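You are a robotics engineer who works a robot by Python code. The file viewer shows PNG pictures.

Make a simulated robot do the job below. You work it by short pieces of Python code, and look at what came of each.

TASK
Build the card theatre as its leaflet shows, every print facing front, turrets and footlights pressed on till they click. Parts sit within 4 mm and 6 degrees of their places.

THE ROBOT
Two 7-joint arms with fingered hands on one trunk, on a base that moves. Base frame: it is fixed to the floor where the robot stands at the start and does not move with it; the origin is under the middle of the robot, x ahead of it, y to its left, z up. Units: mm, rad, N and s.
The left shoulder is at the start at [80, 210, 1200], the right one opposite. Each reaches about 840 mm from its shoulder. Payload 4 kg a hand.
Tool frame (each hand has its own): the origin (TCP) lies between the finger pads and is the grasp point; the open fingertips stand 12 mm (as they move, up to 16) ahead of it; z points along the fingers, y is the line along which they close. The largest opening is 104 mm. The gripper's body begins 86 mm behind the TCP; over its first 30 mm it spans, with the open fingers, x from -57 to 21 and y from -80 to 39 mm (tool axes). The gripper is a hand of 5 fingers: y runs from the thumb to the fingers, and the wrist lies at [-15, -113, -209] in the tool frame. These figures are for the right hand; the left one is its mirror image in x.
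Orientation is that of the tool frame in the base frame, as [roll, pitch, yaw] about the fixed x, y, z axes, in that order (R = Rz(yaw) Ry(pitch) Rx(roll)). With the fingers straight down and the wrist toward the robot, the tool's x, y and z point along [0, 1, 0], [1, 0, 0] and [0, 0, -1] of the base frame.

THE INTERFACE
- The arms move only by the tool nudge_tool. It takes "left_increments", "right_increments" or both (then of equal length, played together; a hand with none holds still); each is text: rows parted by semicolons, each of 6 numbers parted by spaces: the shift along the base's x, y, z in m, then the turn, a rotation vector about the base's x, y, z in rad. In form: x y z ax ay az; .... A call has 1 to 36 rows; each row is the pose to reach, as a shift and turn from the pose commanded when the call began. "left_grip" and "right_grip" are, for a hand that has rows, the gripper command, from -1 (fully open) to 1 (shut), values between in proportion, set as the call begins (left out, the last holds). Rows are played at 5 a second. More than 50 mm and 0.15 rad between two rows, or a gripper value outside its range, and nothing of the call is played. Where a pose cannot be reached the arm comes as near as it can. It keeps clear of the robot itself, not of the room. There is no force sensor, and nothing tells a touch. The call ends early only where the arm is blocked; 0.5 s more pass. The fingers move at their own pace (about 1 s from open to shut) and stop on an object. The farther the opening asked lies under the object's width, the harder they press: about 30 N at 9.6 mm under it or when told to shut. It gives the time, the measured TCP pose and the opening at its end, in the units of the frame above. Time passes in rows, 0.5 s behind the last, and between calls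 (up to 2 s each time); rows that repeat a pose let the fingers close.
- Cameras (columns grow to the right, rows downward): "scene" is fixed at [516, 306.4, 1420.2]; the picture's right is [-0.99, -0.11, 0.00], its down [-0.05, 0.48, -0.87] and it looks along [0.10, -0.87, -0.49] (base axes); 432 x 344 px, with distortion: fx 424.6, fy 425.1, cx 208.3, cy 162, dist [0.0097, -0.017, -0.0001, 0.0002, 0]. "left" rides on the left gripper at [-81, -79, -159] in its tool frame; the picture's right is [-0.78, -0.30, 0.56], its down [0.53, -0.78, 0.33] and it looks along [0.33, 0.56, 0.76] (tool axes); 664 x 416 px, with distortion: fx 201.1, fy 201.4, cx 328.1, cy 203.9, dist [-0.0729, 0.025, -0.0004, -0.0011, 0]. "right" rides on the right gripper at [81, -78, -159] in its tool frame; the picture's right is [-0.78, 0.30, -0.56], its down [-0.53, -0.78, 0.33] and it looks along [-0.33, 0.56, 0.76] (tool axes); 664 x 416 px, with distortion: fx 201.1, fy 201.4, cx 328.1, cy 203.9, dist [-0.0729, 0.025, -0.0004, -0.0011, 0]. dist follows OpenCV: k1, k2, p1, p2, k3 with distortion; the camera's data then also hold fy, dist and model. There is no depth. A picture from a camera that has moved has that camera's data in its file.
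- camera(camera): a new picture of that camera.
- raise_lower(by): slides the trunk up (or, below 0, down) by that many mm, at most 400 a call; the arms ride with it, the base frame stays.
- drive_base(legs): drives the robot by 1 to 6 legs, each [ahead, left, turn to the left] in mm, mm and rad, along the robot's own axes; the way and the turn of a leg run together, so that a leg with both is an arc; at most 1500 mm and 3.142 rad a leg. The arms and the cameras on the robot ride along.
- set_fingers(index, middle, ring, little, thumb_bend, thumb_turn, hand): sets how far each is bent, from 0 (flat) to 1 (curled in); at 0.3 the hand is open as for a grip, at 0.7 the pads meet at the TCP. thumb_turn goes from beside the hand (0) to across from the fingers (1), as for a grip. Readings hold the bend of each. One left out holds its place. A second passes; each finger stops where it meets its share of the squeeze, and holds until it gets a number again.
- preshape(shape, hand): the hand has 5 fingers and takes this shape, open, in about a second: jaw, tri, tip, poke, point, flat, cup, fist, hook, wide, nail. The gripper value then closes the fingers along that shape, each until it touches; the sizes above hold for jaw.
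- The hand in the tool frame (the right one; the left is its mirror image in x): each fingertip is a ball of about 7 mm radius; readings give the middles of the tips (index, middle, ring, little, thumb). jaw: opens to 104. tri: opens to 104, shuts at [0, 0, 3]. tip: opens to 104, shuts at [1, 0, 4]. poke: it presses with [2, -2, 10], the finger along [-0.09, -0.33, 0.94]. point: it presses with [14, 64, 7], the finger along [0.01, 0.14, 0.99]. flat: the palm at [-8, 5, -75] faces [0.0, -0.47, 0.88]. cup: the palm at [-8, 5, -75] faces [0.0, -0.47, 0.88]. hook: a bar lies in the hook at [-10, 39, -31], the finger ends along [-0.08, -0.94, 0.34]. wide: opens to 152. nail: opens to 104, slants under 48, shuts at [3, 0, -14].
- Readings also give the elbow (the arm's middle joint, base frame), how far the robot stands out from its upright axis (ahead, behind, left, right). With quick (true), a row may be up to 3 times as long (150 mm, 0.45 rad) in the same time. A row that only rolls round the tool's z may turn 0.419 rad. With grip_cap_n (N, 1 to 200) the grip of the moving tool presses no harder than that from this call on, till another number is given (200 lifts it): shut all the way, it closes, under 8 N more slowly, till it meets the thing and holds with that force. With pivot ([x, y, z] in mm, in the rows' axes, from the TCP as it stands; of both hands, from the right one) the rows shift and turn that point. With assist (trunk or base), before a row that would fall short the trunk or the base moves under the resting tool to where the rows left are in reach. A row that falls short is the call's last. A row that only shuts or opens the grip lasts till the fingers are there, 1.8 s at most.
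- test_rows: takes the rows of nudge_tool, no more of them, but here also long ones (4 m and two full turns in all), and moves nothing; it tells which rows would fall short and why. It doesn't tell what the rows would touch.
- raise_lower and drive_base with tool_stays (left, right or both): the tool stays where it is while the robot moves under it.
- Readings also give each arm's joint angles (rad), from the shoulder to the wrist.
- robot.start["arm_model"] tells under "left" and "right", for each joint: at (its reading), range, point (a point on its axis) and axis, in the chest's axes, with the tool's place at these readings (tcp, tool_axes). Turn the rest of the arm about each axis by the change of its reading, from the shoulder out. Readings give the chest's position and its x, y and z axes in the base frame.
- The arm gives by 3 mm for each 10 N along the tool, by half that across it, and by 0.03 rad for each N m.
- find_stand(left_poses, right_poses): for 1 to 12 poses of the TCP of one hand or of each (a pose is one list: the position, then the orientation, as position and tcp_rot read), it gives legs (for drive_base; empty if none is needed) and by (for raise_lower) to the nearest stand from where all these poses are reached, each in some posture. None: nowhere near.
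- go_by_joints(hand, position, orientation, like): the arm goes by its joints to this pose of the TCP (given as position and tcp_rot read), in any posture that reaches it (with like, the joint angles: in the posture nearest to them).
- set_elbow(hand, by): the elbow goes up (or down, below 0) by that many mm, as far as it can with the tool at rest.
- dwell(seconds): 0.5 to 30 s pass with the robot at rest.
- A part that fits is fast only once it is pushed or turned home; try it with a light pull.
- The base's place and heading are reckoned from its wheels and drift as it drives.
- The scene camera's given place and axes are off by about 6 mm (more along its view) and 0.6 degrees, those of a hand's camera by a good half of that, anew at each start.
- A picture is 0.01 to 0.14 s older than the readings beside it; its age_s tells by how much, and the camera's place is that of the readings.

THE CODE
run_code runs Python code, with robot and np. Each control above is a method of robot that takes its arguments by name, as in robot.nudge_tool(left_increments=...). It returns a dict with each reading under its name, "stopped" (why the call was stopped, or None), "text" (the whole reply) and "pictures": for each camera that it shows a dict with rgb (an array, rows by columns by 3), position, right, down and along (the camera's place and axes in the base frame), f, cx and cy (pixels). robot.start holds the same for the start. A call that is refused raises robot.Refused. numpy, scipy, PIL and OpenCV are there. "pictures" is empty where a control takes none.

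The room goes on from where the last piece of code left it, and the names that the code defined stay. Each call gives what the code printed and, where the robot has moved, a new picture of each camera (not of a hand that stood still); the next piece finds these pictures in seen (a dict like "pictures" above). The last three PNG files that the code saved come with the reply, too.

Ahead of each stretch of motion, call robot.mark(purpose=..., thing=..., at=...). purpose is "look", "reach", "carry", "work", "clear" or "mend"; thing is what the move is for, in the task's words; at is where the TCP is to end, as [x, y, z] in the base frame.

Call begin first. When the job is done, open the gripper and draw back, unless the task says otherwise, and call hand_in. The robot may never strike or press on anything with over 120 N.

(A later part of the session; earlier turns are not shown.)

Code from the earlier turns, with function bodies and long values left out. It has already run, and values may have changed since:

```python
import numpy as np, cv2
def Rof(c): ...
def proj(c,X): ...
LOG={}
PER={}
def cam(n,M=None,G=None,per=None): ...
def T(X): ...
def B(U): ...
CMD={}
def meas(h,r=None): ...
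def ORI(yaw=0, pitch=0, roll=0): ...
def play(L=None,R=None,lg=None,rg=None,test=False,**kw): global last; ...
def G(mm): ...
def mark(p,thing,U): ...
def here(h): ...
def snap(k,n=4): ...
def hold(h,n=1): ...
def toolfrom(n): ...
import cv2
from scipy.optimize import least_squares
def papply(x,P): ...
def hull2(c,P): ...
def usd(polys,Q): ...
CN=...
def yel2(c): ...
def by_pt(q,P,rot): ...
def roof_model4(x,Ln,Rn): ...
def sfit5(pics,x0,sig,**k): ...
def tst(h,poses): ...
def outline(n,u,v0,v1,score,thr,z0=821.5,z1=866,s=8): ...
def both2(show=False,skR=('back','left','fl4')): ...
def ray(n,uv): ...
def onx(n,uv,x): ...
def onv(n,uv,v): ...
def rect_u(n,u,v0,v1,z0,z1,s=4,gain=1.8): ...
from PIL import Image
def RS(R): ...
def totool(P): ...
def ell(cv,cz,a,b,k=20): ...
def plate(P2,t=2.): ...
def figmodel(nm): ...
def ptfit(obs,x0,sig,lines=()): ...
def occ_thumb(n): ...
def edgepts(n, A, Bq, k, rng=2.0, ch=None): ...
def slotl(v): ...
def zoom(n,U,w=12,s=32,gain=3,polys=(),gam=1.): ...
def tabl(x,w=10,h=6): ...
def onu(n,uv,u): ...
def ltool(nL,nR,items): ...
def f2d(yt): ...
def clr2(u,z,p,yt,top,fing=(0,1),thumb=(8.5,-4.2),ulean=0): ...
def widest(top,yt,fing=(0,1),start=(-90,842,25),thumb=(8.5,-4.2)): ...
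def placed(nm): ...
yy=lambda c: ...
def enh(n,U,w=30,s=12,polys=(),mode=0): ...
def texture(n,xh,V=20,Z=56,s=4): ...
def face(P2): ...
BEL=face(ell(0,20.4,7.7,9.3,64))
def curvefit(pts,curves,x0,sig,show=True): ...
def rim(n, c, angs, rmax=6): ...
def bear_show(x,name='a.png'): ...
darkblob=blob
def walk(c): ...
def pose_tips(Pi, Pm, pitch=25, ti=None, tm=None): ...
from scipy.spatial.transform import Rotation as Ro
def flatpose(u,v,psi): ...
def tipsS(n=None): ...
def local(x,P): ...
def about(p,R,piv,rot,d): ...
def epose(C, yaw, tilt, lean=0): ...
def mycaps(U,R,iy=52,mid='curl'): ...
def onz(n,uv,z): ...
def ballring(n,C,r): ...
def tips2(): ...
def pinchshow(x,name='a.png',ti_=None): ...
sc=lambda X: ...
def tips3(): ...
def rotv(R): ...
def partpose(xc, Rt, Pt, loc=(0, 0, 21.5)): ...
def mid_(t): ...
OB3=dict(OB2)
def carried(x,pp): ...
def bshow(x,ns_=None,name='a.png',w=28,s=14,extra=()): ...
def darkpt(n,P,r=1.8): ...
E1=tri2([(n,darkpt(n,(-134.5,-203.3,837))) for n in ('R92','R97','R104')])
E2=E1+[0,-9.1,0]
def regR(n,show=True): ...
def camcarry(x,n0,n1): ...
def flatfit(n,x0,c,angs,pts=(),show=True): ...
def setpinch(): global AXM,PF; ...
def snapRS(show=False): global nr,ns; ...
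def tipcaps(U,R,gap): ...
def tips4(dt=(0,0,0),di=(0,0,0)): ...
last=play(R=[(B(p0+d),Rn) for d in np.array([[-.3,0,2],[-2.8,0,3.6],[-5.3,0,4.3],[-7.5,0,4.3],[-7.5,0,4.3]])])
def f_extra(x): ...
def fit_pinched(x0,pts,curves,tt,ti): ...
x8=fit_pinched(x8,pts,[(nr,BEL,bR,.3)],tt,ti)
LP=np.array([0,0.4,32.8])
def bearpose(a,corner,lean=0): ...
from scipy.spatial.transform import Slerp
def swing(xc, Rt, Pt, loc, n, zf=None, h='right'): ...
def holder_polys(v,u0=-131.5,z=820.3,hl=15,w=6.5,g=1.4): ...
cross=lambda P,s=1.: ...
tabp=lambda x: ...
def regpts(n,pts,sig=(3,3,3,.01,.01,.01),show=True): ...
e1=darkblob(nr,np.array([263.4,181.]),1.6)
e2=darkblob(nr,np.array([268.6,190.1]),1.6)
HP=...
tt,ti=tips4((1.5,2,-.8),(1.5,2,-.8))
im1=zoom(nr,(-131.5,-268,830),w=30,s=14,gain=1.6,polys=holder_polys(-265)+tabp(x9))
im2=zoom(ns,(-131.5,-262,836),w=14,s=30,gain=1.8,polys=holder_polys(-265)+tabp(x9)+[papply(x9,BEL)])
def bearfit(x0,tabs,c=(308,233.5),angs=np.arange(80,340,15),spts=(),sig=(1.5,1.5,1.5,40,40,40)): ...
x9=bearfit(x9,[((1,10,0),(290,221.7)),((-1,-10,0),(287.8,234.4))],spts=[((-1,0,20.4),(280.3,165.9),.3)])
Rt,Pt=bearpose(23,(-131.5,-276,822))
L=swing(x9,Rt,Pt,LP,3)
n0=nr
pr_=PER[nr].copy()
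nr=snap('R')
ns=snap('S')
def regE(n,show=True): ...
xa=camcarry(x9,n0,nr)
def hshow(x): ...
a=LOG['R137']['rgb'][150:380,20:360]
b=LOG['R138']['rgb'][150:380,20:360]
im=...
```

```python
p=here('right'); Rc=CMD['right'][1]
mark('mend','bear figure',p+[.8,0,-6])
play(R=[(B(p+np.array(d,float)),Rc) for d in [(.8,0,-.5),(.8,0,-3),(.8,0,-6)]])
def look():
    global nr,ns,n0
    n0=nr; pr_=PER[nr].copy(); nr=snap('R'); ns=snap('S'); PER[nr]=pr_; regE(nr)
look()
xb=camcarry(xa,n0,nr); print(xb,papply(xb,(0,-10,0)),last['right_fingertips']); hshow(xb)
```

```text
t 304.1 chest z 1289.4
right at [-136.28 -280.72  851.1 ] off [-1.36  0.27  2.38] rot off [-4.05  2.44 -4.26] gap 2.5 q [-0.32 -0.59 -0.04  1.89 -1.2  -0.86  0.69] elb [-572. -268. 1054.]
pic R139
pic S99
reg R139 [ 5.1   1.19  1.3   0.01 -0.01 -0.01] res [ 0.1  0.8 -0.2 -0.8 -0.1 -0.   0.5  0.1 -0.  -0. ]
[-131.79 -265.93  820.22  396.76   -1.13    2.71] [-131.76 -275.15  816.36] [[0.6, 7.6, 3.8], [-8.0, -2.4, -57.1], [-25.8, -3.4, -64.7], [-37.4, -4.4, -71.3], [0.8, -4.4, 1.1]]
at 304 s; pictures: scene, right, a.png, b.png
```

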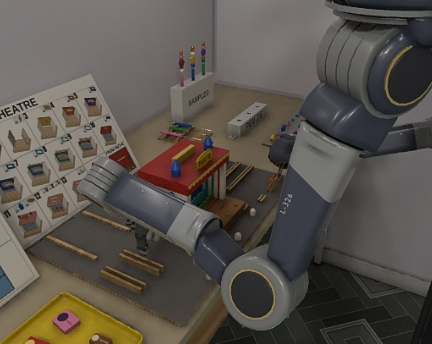

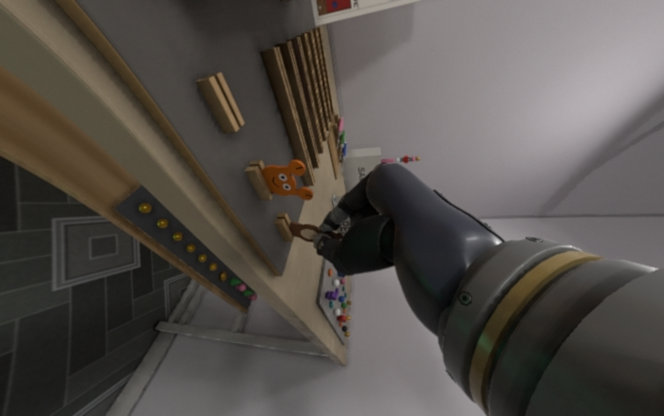

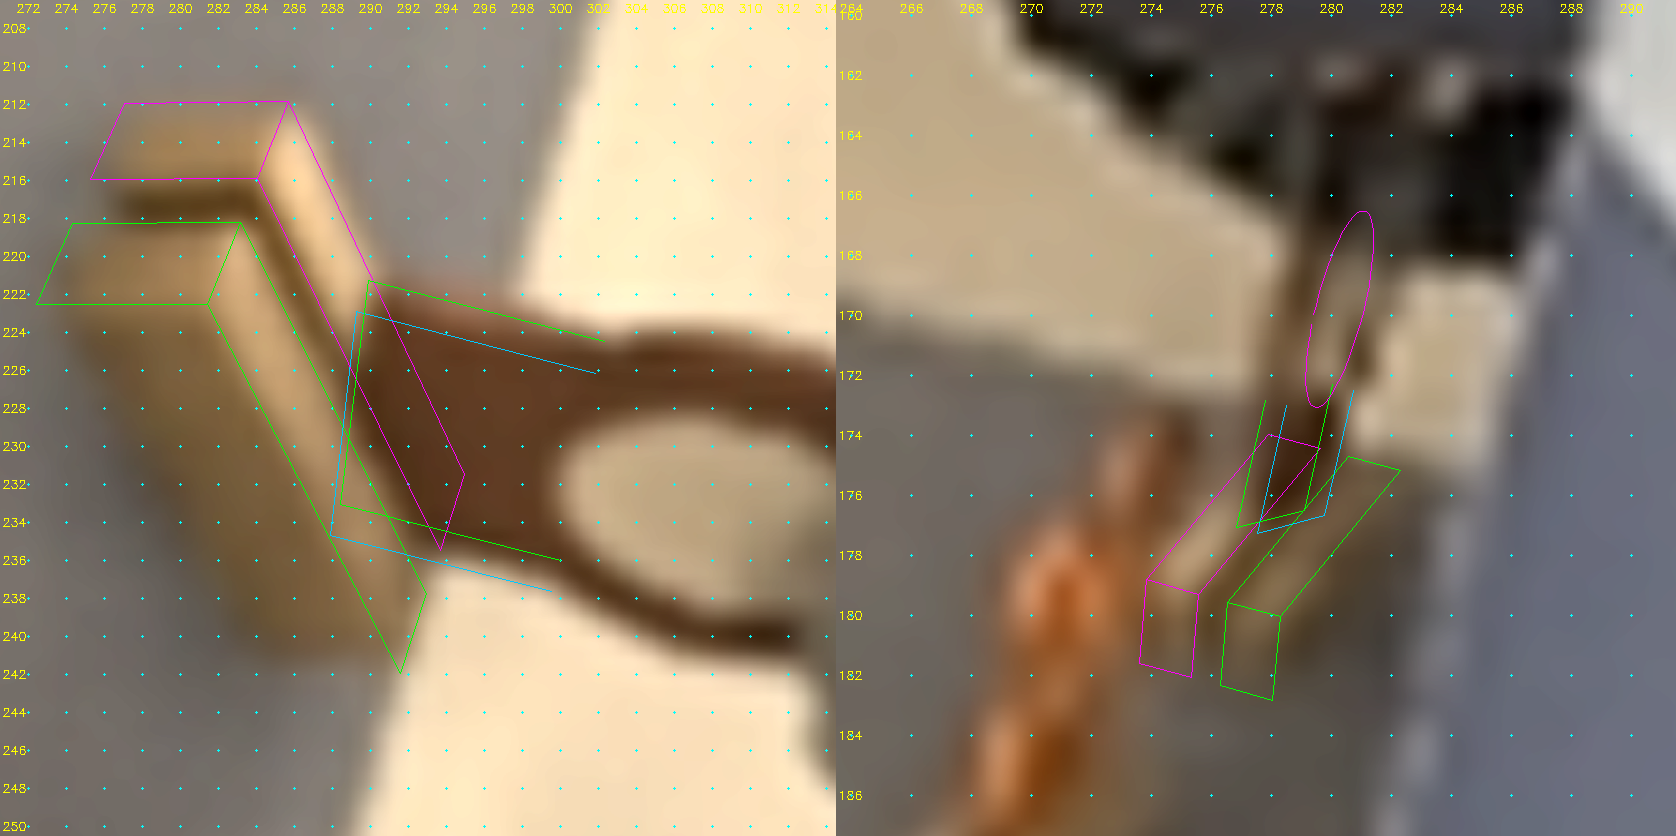

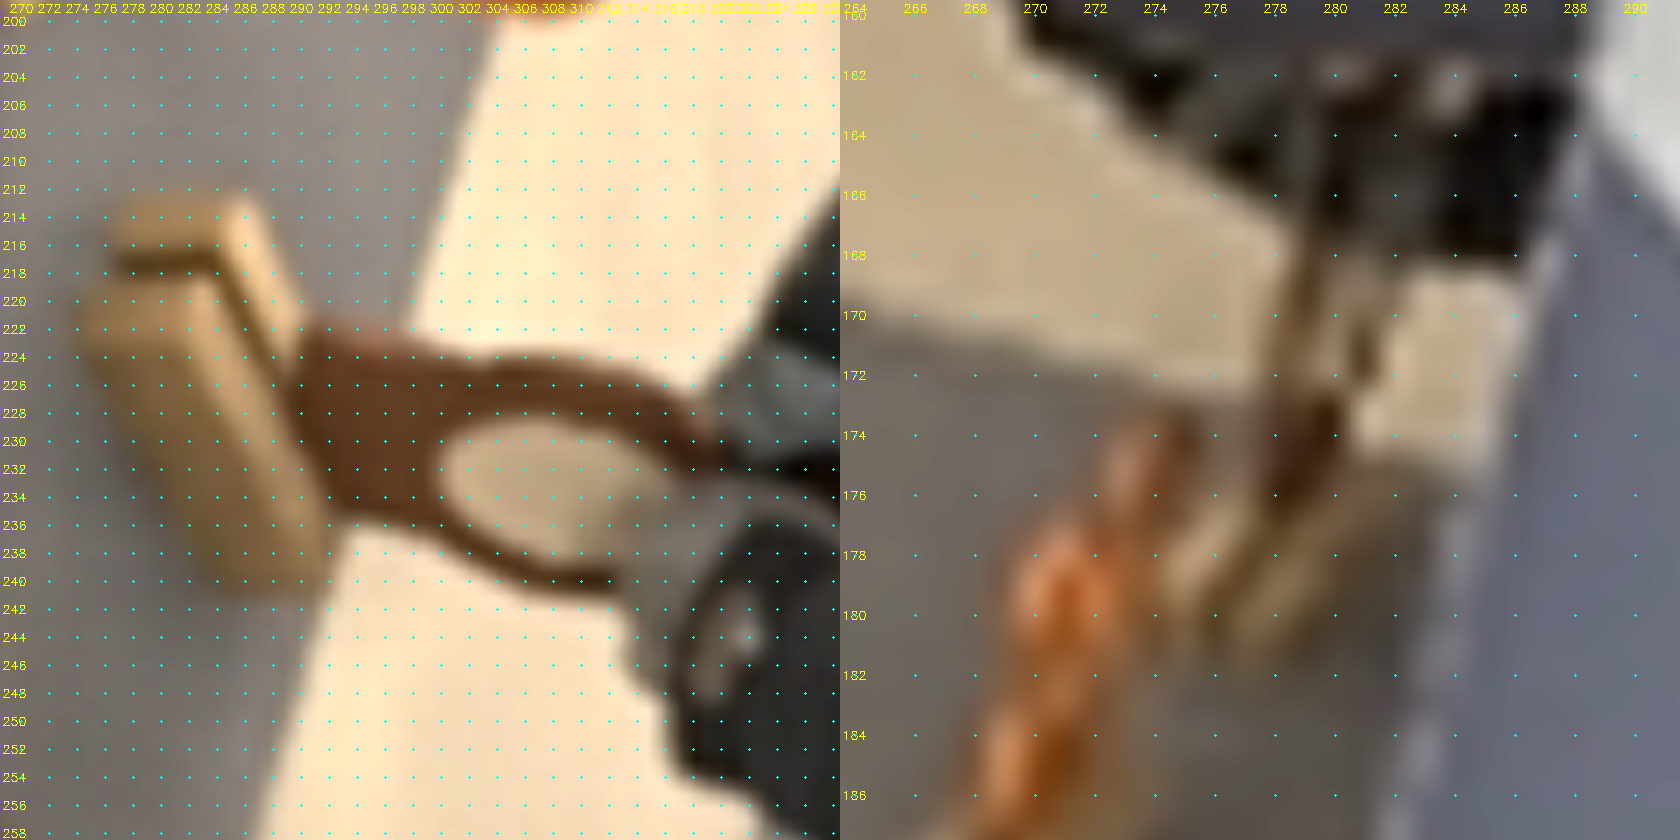

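```python
p=here('right'); Rc=CMD['right'][1]
mark('mend','bear figure',p+[0,14.5,-7])
play(R=[(B(p+np.array(d,float)),Rc) for d in [(0,0,-3),(0,.7,-5.4),(0,4,-6),(0,8,-6.2),(0,11.5,-6.6),(0,14.5,-7)]])
look()
xc=camcarry(xb,n0,nr); print(xc,papply(xc,(0,-10,0)),papply(xc,LP),last['right_fingertips'])
Pn=papply(xc,LP); xu=np.r_[Pn-LP,0,0,0]
hshow(xu)
```

```text
t 305.6 chest z 1289.4
right at [-135.76 -265.79  843.6 ] off [-0.84  0.7   1.88] rot off [-6.14  1.07  0.07] gap 2.6 q [-0.32 -0.57 -0.09  1.85 -1.24 -0.9   0.72] elb [-567. -268. 1048.]
pic R140
pic S100
reg R140 [ 4.17  1.19  1.57  0.01 -0.01 -0.01] res [-0.1  0.4  0.2 -0.4 -0.1 -0.   0.2  0.1  0.  -0. ]
[-131.83 -252.11  813.53  396.3    -2.45    1.35] [-131.82 -261.33  809.67] [-131.9  -264.4   843.95] [[0.6, 7.6, 3.8], [-8.0, -2.4, -57.1], [-25.8, -3.4, -64.7], [-37.4, -4.4, -71.3], [0.0, -3.8, 0.9]]
at 306 s; pictures: scene, right, a.png, b.png
```

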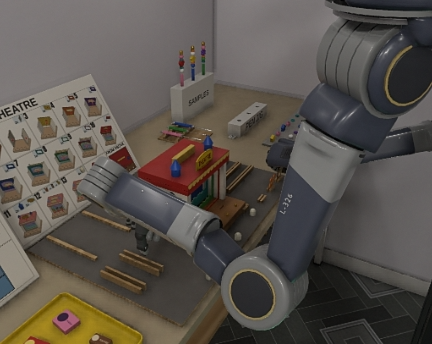

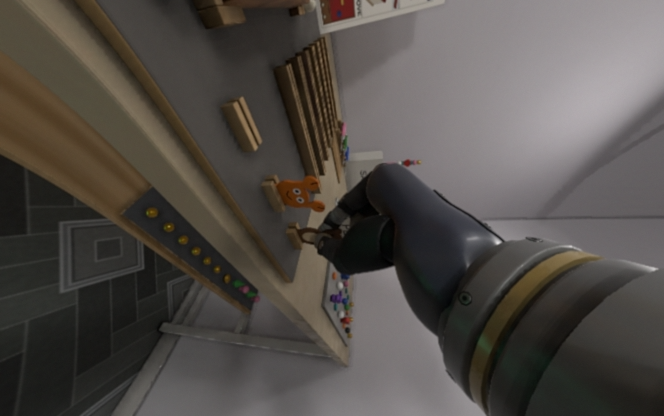

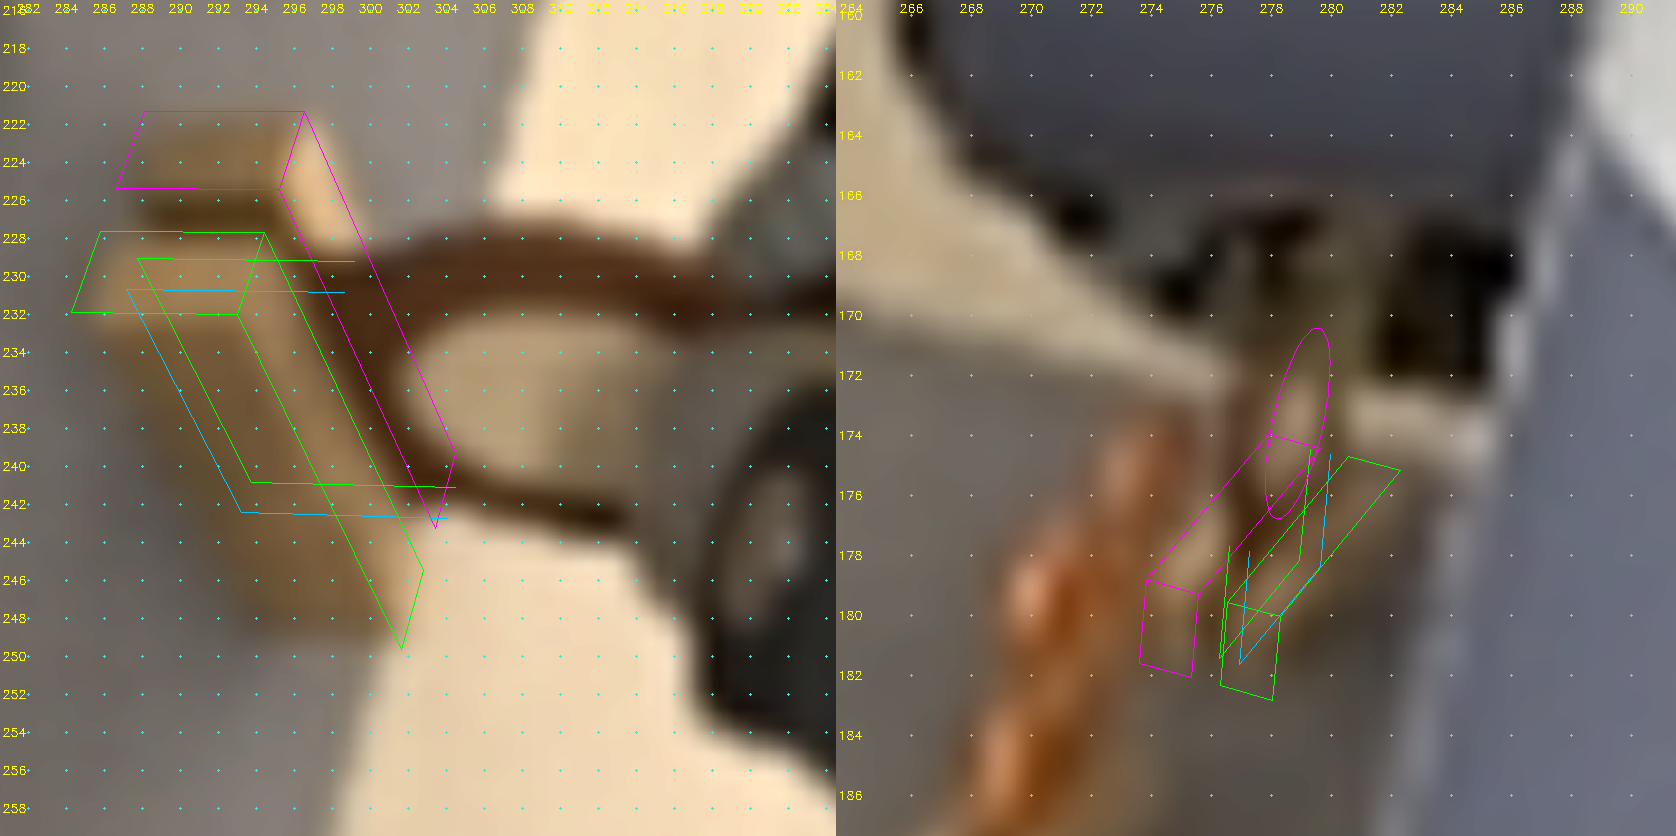

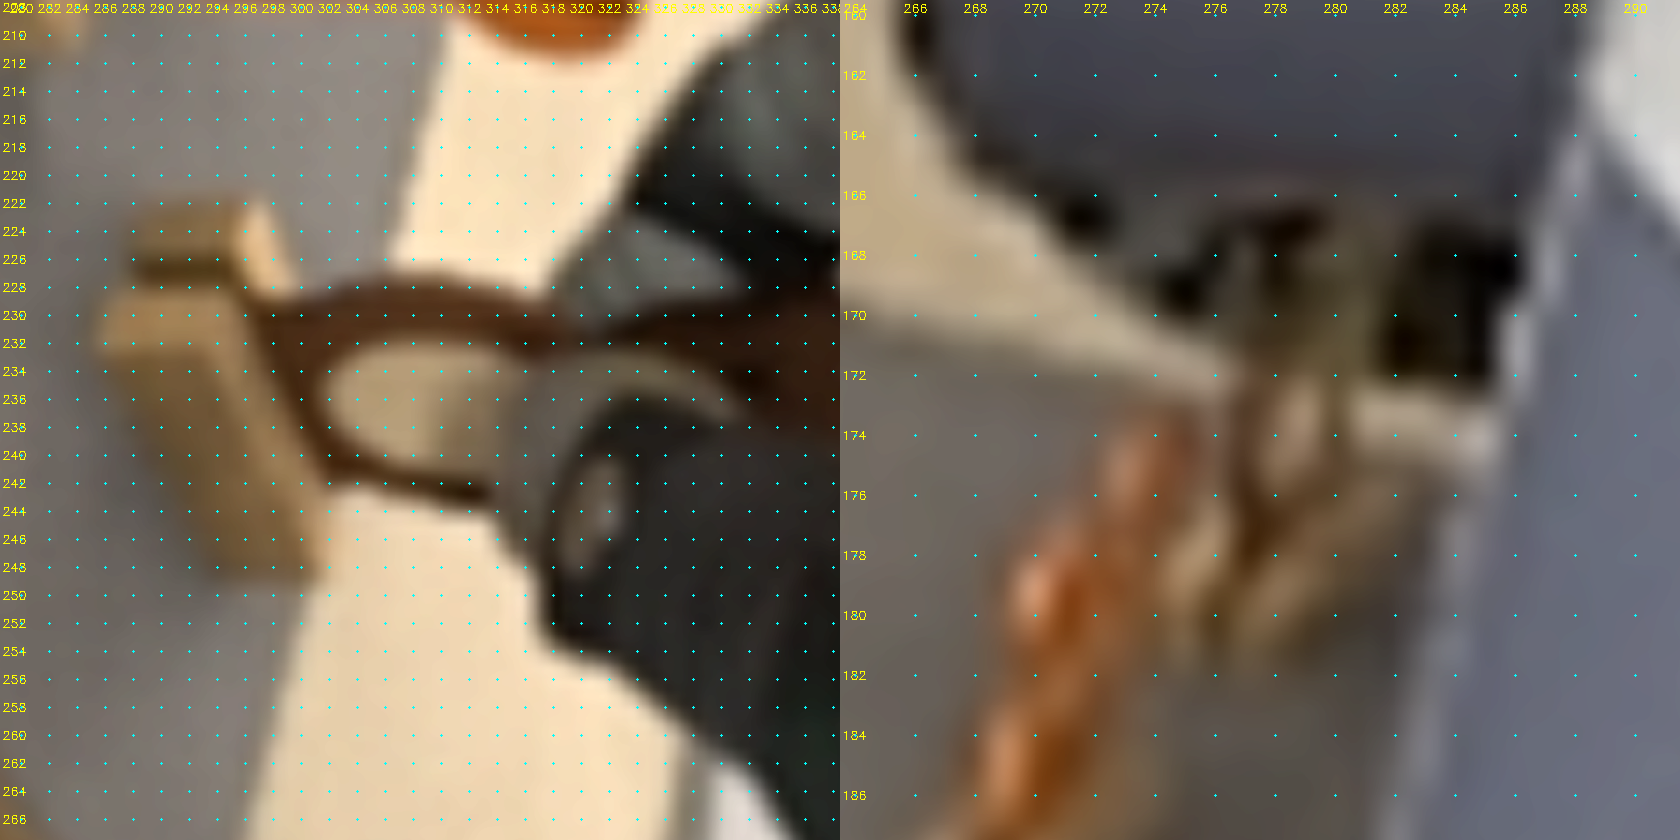

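```python
for n,c in LOG.items():
    if n[0]=='R' and 'state' in c and c['state'].get('right_bend') and c['state']['right_bend'][4]>.72 and int(n[1:])>85:
        st=c['state']
        try: pT,RT=toolfrom(n)
        except Exception as e: pT,RT=meas('right',st)
        M=RS(RT)
        print(n,st['clock'],st['right_shape'],st['right_bend'],[st['right_fingertips'][i] for i in(0,1,4)],T(pT).round(1),'pitch %.1f yaw %.1f'%(np.degrees(np.arcsin(M[2,1])),np.degrees(np.arctan2(M[1,1],M[0,1]))),(T(pT)-T(meas('right',st)[0])).round(1))
```

```text
R93 219.6 fingers [0.57, 0.57, 0.95, 0.96, 0.78, 1.0] [[5.3, 24.2, 3.0], [-10.9, 24.6, 3.9], [3.4, 9.0, -4.2]] [-145.9 -264.6  909.2] pitch 44.9 yaw 0.1 [ 1.  -0.8  0.4]
R94 222.5 fingers [0.46, 0.46, 0.95, 0.96, 0.8, 1.0] [[6.6, 37.8, 4.3], [-10.9, 37.7, 4.0], [3.4, 9.0, -4.2]] [-147.7 -261.2  823.4] pitch 36.0 yaw 0.1 [ 0.  -0.3  0.3]
R95 224.5 fingers [0.52, 0.56, 0.95, 0.96, 0.79, 1.0] [[6.7, 28.3, 6.9], [-10.9, 24.8, 4.5], [3.7, 8.0, -4.1]] [-145.2 -263.1  824.7] pitch 36.1 yaw 0.2 [ 0.4 -0.   0.4]
R96 224.5 fingers [0.52, 0.56, 0.95, 0.96, 0.79, 1.0] [[6.7, 28.3, 6.9], [-10.9, 24.8, 4.5], [3.7, 8.0, -4.1]] [-145.1 -263.2  824.8] pitch 36.1 yaw 0.2 [ 0.5 -0.1  0.5]
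R97 225.8 fingers [0.55, 0.59, 0.95, 0.96, 0.79, 1.0] [[6.8, 24.4, 6.0], [-11.3, 21.5, 5.4], [2.6, 10.2, -5.2]] [-146.5 -262.   826.4] pitch 25.1 yaw -0.3 [-0.  0. -0.]
R98 227.6 fingers [0.59, 0.59, 0.95, 0.96, 0.77, 1.0] [[6.7, 19.5, 6.2], [-11.1, 21.1, 4.7], [3.6, 8.6, -3.6]] [-145.7 -264.6  872.3] pitch 25.1 yaw -0.2 [ 0.3 -0.8 -0.3]
R99 230.2 fingers [0.6, 0.61, 0.95, 0.96, 0.76, 1.0] [[6.0, 19.1, 4.5], [-10.2, 18.7, 3.2], [2.8, 7.6, -4.6]] [-113.7   46.2  858. ] pitch 25.1 yaw 0.1 [ 0.  -1.4  0. ]
R100 231.3 fingers [0.6, 0.61, 0.95, 0.96, 0.76, 1.0] [[6.0, 19.1, 4.5], [-10.2, 18.7, 3.2], [2.8, 7.6, -4.6]] [-86.8  46.7 855. ] pitch 24.5 yaw 4.4 [ 0.4 -1.4 -0.1]
R101 232.7 fingers [0.59, 0.61, 0.95, 0.96, 0.77, 1.0] [[6.0, 19.1, 4.5], [-10.2, 18.7, 3.2], [2.4, 9.5, -5.0]] [-85.3  49.2 848. ] pitch 24.7 yaw 3.2 [ 0.3 -0.1 -0.5]
R102 233.6 fingers [0.59, 0.61, 0.95, 0.96, 0.77, 1.0] [[6.0, 19.1, 6.0], [-10.2, 18.7, 3.2], [2.4, 9.5, -5.0]] [-87.4  49.5 841.1] pitch 24.7 yaw 3.3 [ 0.6 -0.9 -0.3]
R103 234.9 fingers [0.5, 0.51, 0.95, 0.96, 0.79, 1.0] [[6.4, 30.8, 6.6], [-11.2, 32.5, 2.9], [3.5, 9.3, -3.9]] [-87.6  49.9 841. ] pitch 24.7 yaw 3.2 [ 0.6 -0.8 -0.4]
R104 238.3 fingers [0.43, 0.44, 0.95, 0.96, 0.8, 1.0] [[6.2, 41.8, 4.0], [-10.9, 40.2, 4.1], [3.5, 9.3, -3.9]] [-148.7 -150.5  871.1] pitch 23.7 yaw 3.3 [ 0.4 -0.2 -0.7]
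R105 239.6 fingers [0.43, 0.44, 0.95, 0.96, 0.8, 1.0] [[6.2, 41.8, 4.0], [-10.9, 40.2, 4.1], [3.5, 9.3, -3.9]] [-150.1 -147.7  832.2] pitch 24.9 yaw 3.0 [ 0.3 -0.7  1.5]
R106 240.9 fingers [0.5, 0.53, 0.95, 0.96, 0.81, 1.0] [[7.5, 32.1, 6.1], [-10.7, 27.7, 4.7], [4.6, 13.2, -6.7]] [-150.1 -147.8  832.5] pitch 24.9 yaw 3.0 [ 0.3 -0.8  1.5]
R107 241.9 fingers [0.56, 0.58, 0.95, 0.96, 0.8, 1.0] [[7.4, 22.9, 5.7], [-11.3, 21.9, 5.4], [3.3, 10.7, -6.2]] [-150.5 -147.   829.8] pitch 24.9 yaw 3.0 [ 0.4 -1.  -0.1]
R108 244.4 fingers [0.57, 0.62, 0.95, 0.96, 0.8, 1.0] [[7.1, 22.4, 6.8], [-11.1, 17.5, 2.4], [3.4, 12.4, -4.7]] [-90.7   3.  855.9] pitch 24.6 yaw 4.4 [ 0.  -0.7 -0.3]
R109 245.4 fingers [0.58, 0.57, 0.95, 0.96, 0.81, 1.0] [[7.2, 20.2, 4.7], [-10.7, 24.5, 2.3], [5.1, 12.9, -5.8]] [-90.9   3.  856. ] pitch 24.6 yaw 4.4 [ 0.  -0.6 -0.4]
R110 247.8 fingers [0.53, 0.49, 0.95, 0.96, 0.83, 1.0] [[5.5, 28.2, 6.2], [-10.9, 34.0, 4.3], [6.1, 16.4, -8.7]] [-104.8   -3.7  842.6] pitch 24.6 yaw -12.1 [ 0.1 -0.   0. ]
R111 248.8 fingers [0.49, 0.49, 0.95, 0.96, 0.83, 1.0] [[5.1, 34.0, 5.2], [-10.9, 34.0, 4.3], [6.2, 16.9, -9.8]] [-106.4   -4.3  834.9] pitch 24.8 yaw -12.0 [ 0.5 -0.   0.3]
R112 250.3 fingers [0.48, 0.5, 0.95, 0.96, 0.83, 1.0] [[6.0, 34.4, 4.3], [-10.0, 33.3, 3.8], [6.2, 16.9, -9.8]] [-117.1   -4.   831.2] pitch 25.3 yaw -10.8 [ 0.  -0.8 -0.8]
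R113 252.4 fingers [0.49, 0.47, 0.95, 0.96, 0.84, 1.0] [[6.0, 34.4, 4.3], [-11.2, 37.4, 3.8], [6.2, 16.9, -9.8]] [-117.1   -4.3  829.4] pitch 26.4 yaw -9.6 [ 0.5 -0.9 -0. ]
R114 254.8 fingers [0.48, 0.39, 0.95, 0.96, 0.84, 1.0] [[5.1, 36.3, 4.8], [-11.2, 47.7, 3.9], [6.2, 16.9, -9.8]] [-125.1   -3.6  827.8] pitch 26.3 yaw -9.5 [ 0.5 -0.6 -0. ]
R115 259.6 fingers [0.29, 0.93, 0.95, 0.96, 0.87, 0.94] [[7.1, 62.2, 1.0], [-8.8, -3.4, -46.7], [8.7, 14.7, -8.0]] [-122.7  -40.3  872.2] pitch 20.2 yaw 52.6 [ 1.7 -2.7  1.1]
R116 261.2 fingers [0.3, 0.93, 0.95, 0.96, 0.84, 0.95] [[5.9, 60.6, 1.9], [-8.8, -3.4, -46.7], [7.5, 9.9, -5.5]] [-87.6 -51.5 838.5] pitch 13.7 yaw 56.1 [ 2.5 -2.2  1.9]
R117 262.1 fingers [0.29, 0.93, 0.95, 0.96, 0.9, 0.94] [[6.1, 59.2, 1.5], [-8.8, -3.4, -46.7], [9.3, 13.9, -7.2]] [-88.6 -50.8 837.5] pitch 13.8 yaw 56.2 [ 1.4 -1.   1.4]
R118 263.0 fingers [0.32, 0.93, 0.95, 0.96, 0.88, 0.94] [[6.0, 58.0, 2.4], [-8.8, -3.4, -46.7], [8.3, 12.9, -8.4]] [-87.7 -51.1 833.8] pitch 13.7 yaw 56.2 [ 1.1 -1.5  0.7]
R119 265.0 fingers [0.36, 0.93, 0.95, 0.96, 0.87, 0.94] [[6.9, 50.9, 3.9], [-8.8, -3.4, -46.7], [9.4, 16.1, -9.9]] [-84.5 -49.9 831.5] pitch 14.0 yaw 56.2 [ 1.4 -0.8  0.6]
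R120 266.5 fingers [0.37, 0.93, 0.95, 0.96, 0.89, 0.94] [[6.3, 49.7, 4.0], [-8.8, -3.4, -46.7], [9.4, 16.1, -9.9]] [-88.  -50.8 835.4] pitch 13.6 yaw 56.2 [ 1.2 -1.5  0.5]
R121 270.5 fingers [0.37, 0.93, 0.95, 0.96, 0.89, 0.94] [[6.3, 49.7, 4.0], [-8.8, -3.4, -46.7], [9.1, 14.9, -8.9]] [-163.8 -275.2  822.8] pitch 13.4 yaw 3.3 [ 0.5 -1.5  0.2]
R122 271.4 fingers [0.37, 0.93, 0.95, 0.96, 0.89, 0.94] [[6.3, 49.7, 4.0], [-8.8, -3.4, -46.7], [9.1, 14.9, -8.9]] [-162.6 -274.6  815.2] pitch 13.5 yaw 3.3 [ 0.8 -0.9  0.9]
R123 272.6 fingers [0.37, 0.93, 0.95, 0.96, 0.88, 0.91] [[6.3, 49.7, 4.0], [-8.8, -3.4, -46.7], [13.4, 15.0, -9.6]] [-162.7 -274.6  814.8] pitch 13.5 yaw 3.3 [ 0.8 -0.9  1. ]
R124 273.6 fingers [0.33, 0.93, 0.95, 0.96, 0.88, 0.9] [[5.0, 56.0, 3.7], [-8.8, -3.4, -46.7], [14.8, 15.7, -11.2]] [-162.6 -274.4  814.7] pitch 13.5 yaw 3.4 [ 0.8 -0.8  0.9]
R125 276.8 fingers [0.36, 0.93, 0.95, 0.96, 0.8, 0.92] [[5.9, 50.6, 4.0], [-8.8, -3.4, -46.7], [12.2, 12.8, -10.3]] [-160.7 -264.3  820.7] pitch 13.7 yaw -17.2 [ 1.4  0.8 -0.1]
R126 279.3 fingers [0.36, 0.93, 0.95, 0.96, 0.8, 0.92] [[5.9, 50.6, 4.0], [-8.8, -3.4, -46.7], [12.2, 12.8, -10.3]] [-160.7 -264.4  820.5] pitch 13.7 yaw -17.2 [ 1.4  0.9 -0.2]
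R139 304.1 tip [0.68, 1.0, 1.0, 1.0, 0.73, 1.0] [[0.6, 7.6, 3.8], [-8.0, -2.4, -57.1], [0.8, -4.4, 1.1]] [-135.  -282.3  853.5] pitch 10.1 yaw 6.8 [ 1.3 -1.6  2.4]
R140 305.6 tip [0.67, 1.0, 1.0, 1.0, 0.73, 1.0] [[0.6, 7.6, 3.8], [-8.0, -2.4, -57.1], [0.0, -3.8, 0.9]] [-134.4 -267.3  845. ] pitch 10.2 yaw 7.1 [ 1.4 -1.5  1.4]
at 306 s; pictures: none, as the robot has not moved
```

```python
p=here('right'); Rc=CMD['right'][1]
Ut=np.array([-153.5,-264.5,880.])
mark('mend','bear figure',Ut)
play(R=hold('right'),rg=G(26))
print(last['right_fingertips'])
sl=Slerp([0,1],Ro.from_matrix([Rc,ORI(3,24.5)]))
L=[]
for s,sz,su in [(.04,.15,0),(.16,.38,.02),(.32,.6,.1),(.49,.78,.25),(.66,.9,.5),(.82,.97,.75),(.94,1,.93),(1,1,1)]:
    L.append((B(np.array([p[0]+(Ut[0]-p[0])*su,p[1]+(Ut[1]-p[1])*s+3*np.sin(np.pi*s),p[2]+(Ut[2]-p[2])*sz])),sl(s).as_matrix()))
play(R=L,grip_cap_n=200)
last=robot.preshape(shape='tri',hand='right'); print(last['right_fingertips'],last['right_bend'])
last=robot.set_fingers(index=.435,middle=.435,ring=.95,little=.95,thumb_bend=.79,thumb_turn=1,hand='right'); print(last['right_fingertips'],last['right_bend'])
n0=nr; nr=snap('R'); ns=snap('S'); PER[nr]=PER['R104'].copy(); regR(nr,True)
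hshow(xu)
```

```text
t 307.1 chest z 1289.4
right at [-135.95 -266.1   843.2 ] off [-1.03  0.39  1.48] rot off [-2.05  2.31 -3.26] gap 24.8 q [-0.32 -0.57 -0.09  1.85 -1.24 -0.9   0.72] elb [-567. -268. 1048.]
[[0.6, 20.6, 3.8], [-8.7, -3.0, -48.4], [-24.7, -6.7, -55.9], [-35.6, -7.2, -61.6], [0.3, -20.8, 3.0]]
t 309.3 chest z 1289.4
right at [-155.23 -262.71  881.6 ] off [-1.73  1.79  1.6 ] rot off [ 1.21 -3.93  0.62] gap 24.8 q [-0.52 -0.97  0.4   2.04 -0.49 -0.09  0.89] elb [-622. -330. 1139.]
[[8.2, 57.7, 2.8], [-9.5, 53.3, 4.8], [-24.7, -7.4, -54.2], [-35.6, -7.2, -61.6], [-0.4, -59.2, 2.1]] [0.31, 0.34, 0.95, 0.96, 0.33, 0.98]
[[6.1, 43.2, 4.2], [-11.1, 42.0, 3.9], [-23.5, -13.2, -54.3], [-34.8, -14.3, -59.4], [3.5, 9.4, -4.1]] [0.42, 0.43, 0.95, 0.95, 0.81, 1.0]
pic R141
pic S101
R141 per [ 0.22  0.07  0.76 -0.63  1.76  2.11] fl3:2/0.7 peg3:2/0.2 peg4:2/0.0 front:6/0.3 right:6/0.4 fs-1:2/0.2 fe-1-1:1/0.3 fe-11:1/0.6 x:4/1.8
R141 per [ 0.16 -0.74  1.34  0.76  1.99 -1.77] fl3:2/0.7 peg3:2/0.2 peg4:2/0.1 front:6/0.2 right:6/0.2 fs-1:2/0.3 fe-1-1:1/0.2 fe-11:1/0.7 x:4/0.1
at 311 s; pictures: scene, right, a.png, b.png
```

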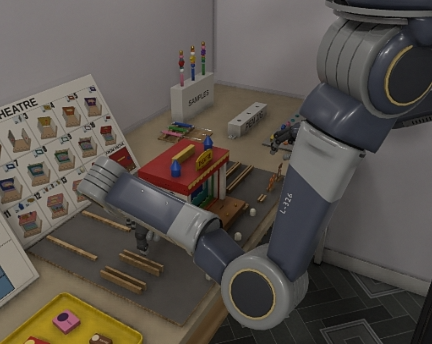

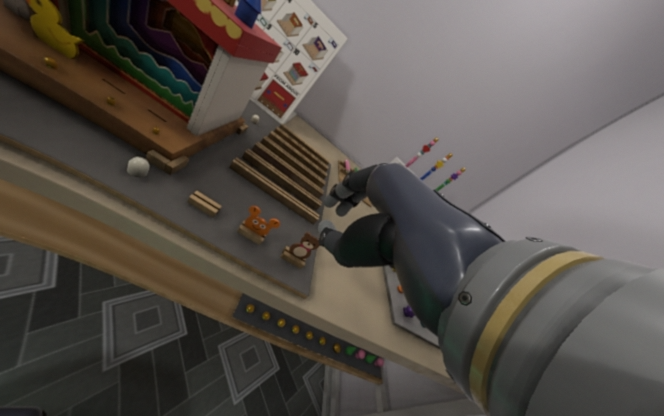

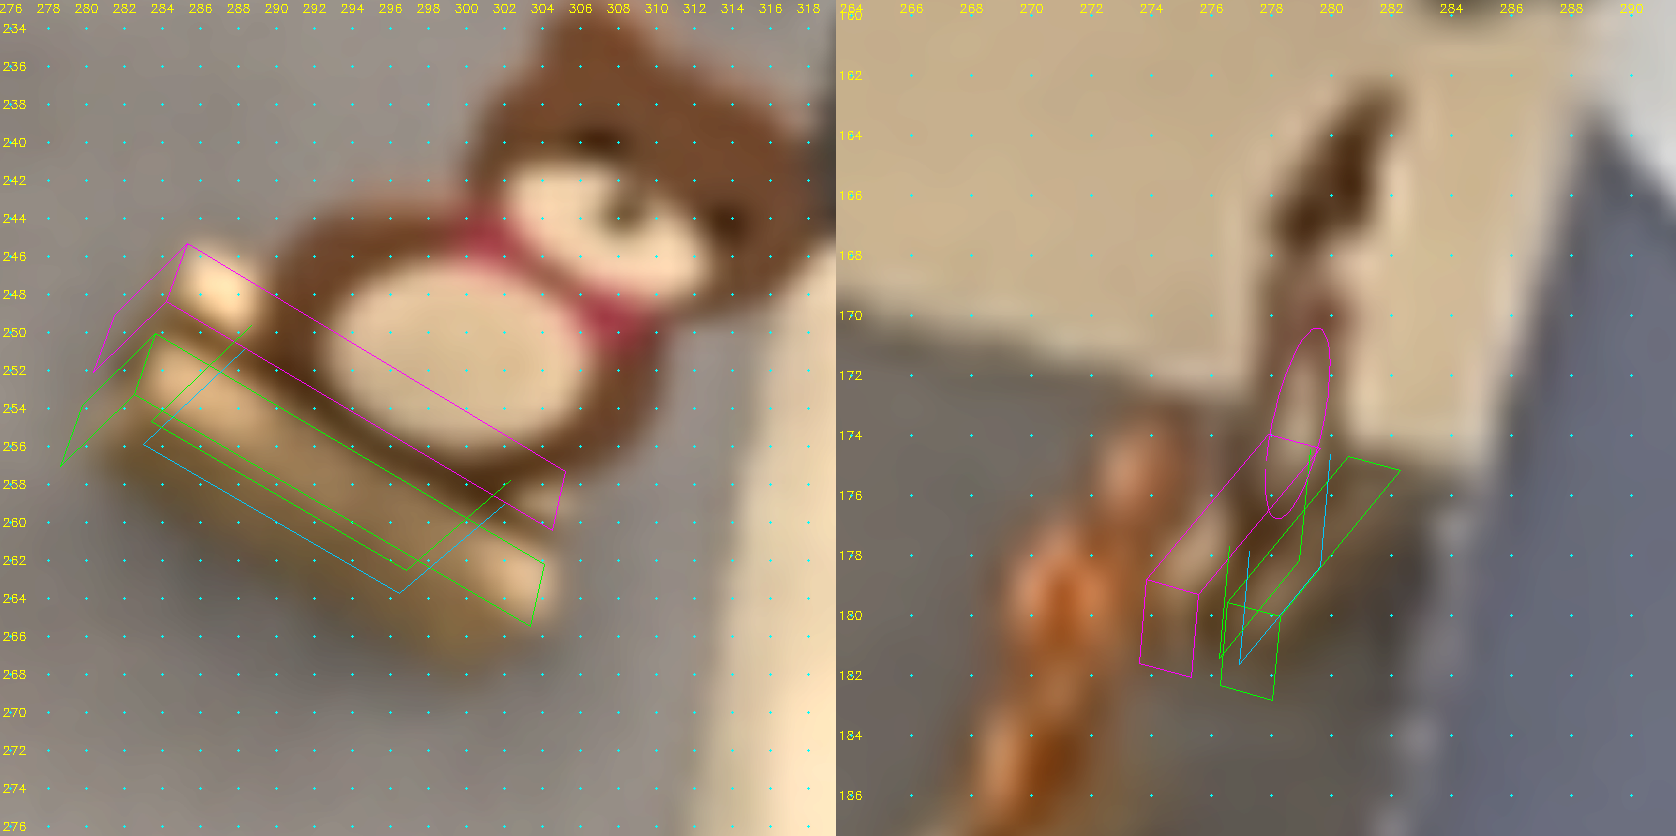

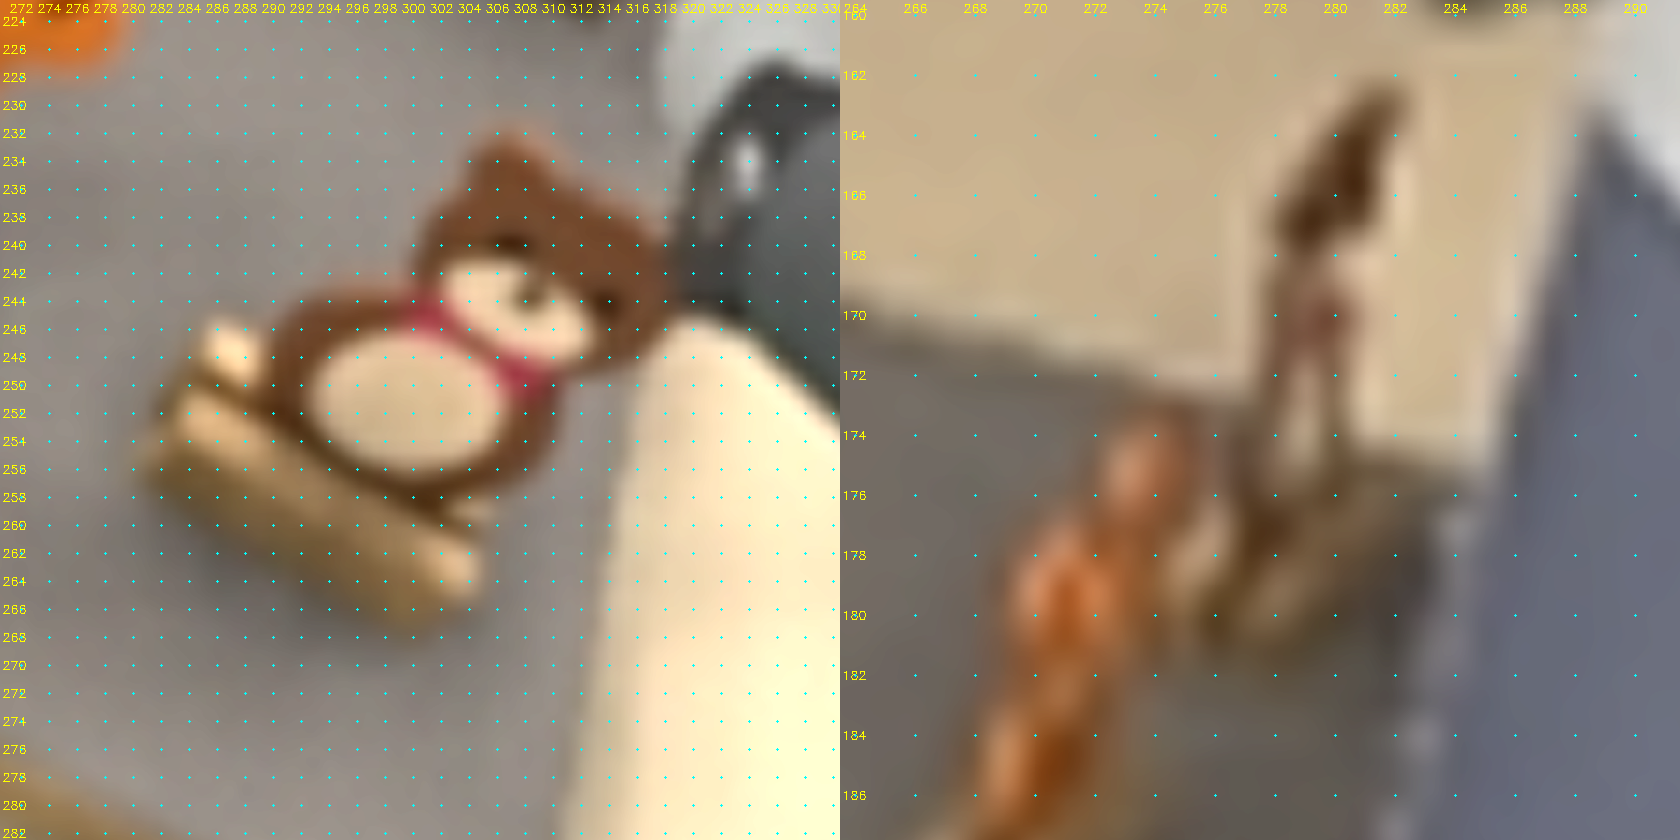

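```python
bR=rim(nr,(299.5,251),np.arange(0,360,15),rmax=10); mR=rim(nr,(305.5,244),np.arange(110,260,20),rmax=5)
def f(y):
    x=np.r_[-131.6,y[0],y[1],0,y[2],0]; x[0]-=4.5*y[2]/1000
    return np.r_[usd([hull2(cam(nr),papply(x,BEL))],bR)/.3,(proj(cam(ns),B(papply(x,(-1,0,20.4))))-(278.9,173.7))/.3,(proj(cam(ns),B(papply(x,(0,-8.5,49))))-(281.4,163.8))/.3,(y[1]-811.6)/.5]
s=least_squares(f,[-264.5,811.6,0],x_scale=[1,1,30]); print(s.x,s.fun.round(1))
xh=np.r_[-131.6-4.5*s.x[2]/1000,s.x[0],s.x[1],0,s.x[2],0]
bshow(xh,w=26,s=16)
print(papply(xh,(0,0,24)))
print(OB3.keys(),CN)
```

```text
[-264.54  812.93  -90.35] [ 0.3 -0.4  0.   0.  -0.6 -0.5 -0.6 -1.2 -1.1 -1.6 -1.8 -1.2 -0.8 -0.9 -0.5 -0.2  0.   0.   0.1  0.6 -0.7 -1.4 -1.6 -0.3  1.3 -1.5  1.4 -2.9  2.7]
[-133.36 -264.54  836.83]
dict_keys(['roof', 'handle', 'body', 'wallL', 'wallR', 'stage', 'mat', 'turR', 'turL', 'sign', 'green', 'prosL', 'prosR', 'prosT', 'duck', 'peg1', 'peg2', 'peg3', 'peg4', 'fl2', 'fl3', 'crab', 'table', 'rack']) ['i1', 'i2', 'i3', 'm1', 'm2', 'm3', 'r1', 'r2', 'l1', 'l2', 't1', 't2', 'palm', 'palm', 'palm', 'thenar', 'neck', 'wrist', 'cam', 'fore']
at 311 s; pictures: a.png
```

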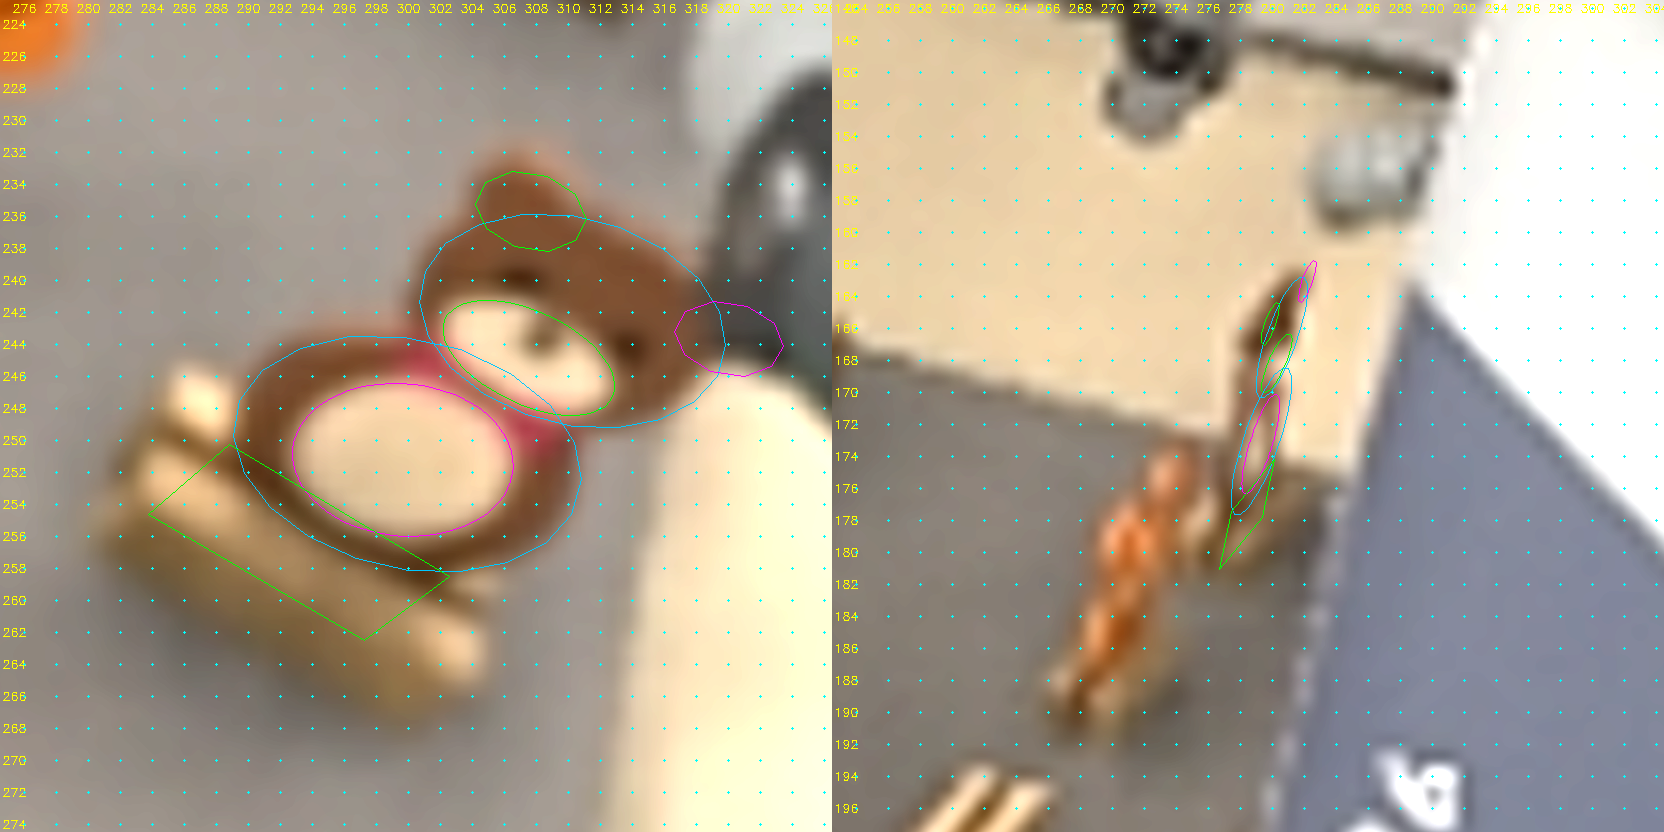

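```python
pT,RT=toolfrom(nr); d=T(pT)-here('right'); print(d)
Ug=np.array([-148.4,-263.4,829.0])-d
mark('mend','bear figure',Ug)
Rg=ORI(3,24.7)
L=[(B(Ug+np.array(q,float)),Rg) for q in [(-5.5,0,45),(-4.5,0,30),(-3.8,0,15),(-3,0,5),(-1.5,0,1),(0,0,0)]]
play(R=L,grip_cap_n=8)
print(last['right_fingertips'],last['right_bend'])
snapRS(True); pT,RT=toolfrom(nr); print(T(pT),tipsS()[[0,1,4]].round(1))
bshow(xh,w=26,s=16)
```

```text
[-0.1  1.5  1.8]
t 312.8 chest z 1289.4
right at [-150.26 -263.54  829.6 ] off [-1.95  1.36  2.4 ] rot off [ 0.82  3.55 -0.37] gap 19.9 q [-0.44 -0.83  0.37  1.84 -0.54  0.02  0.84] elb [-610. -302. 1101.]
[[6.1, 43.2, 4.2], [-11.1, 42.0, 3.9], [-23.5, -13.2, -54.3], [-34.8, -14.3, -59.4], [3.5, 9.4, -4.1]] [0.43, 0.43, 0.95, 0.95, 0.8, 1.0]
pic R142
pic S102
R142 per [-0.15 -0.62  1.28  0.36  1.43 -4.18] fl3:2/1.1 peg3:2/0.2 peg4:2/0.2 front:4/0.2 right:6/0.1 fs-1:2/0.1 fe-1-1:1/0.3 fe-11:1/0.6 x:4/0.2
R142 per [-0.12 -0.62  1.25  0.33  1.39 -4.21] fl3:2/1.1 peg3:2/0.2 peg4:2/0.2 front:4/0.2 right:6/0.1 fs-1:2/0.1 fe-1-1:1/0.2 fe-11:1/0.6 x:4/0.2
[-148.81 -263.76  829.62] [[-108.1 -255.4  843.7]
 [-108.4 -272.7  843.5]
 [-142.2 -259.9  837.2]]
at 313 s; pictures: scene, right, a.png
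```

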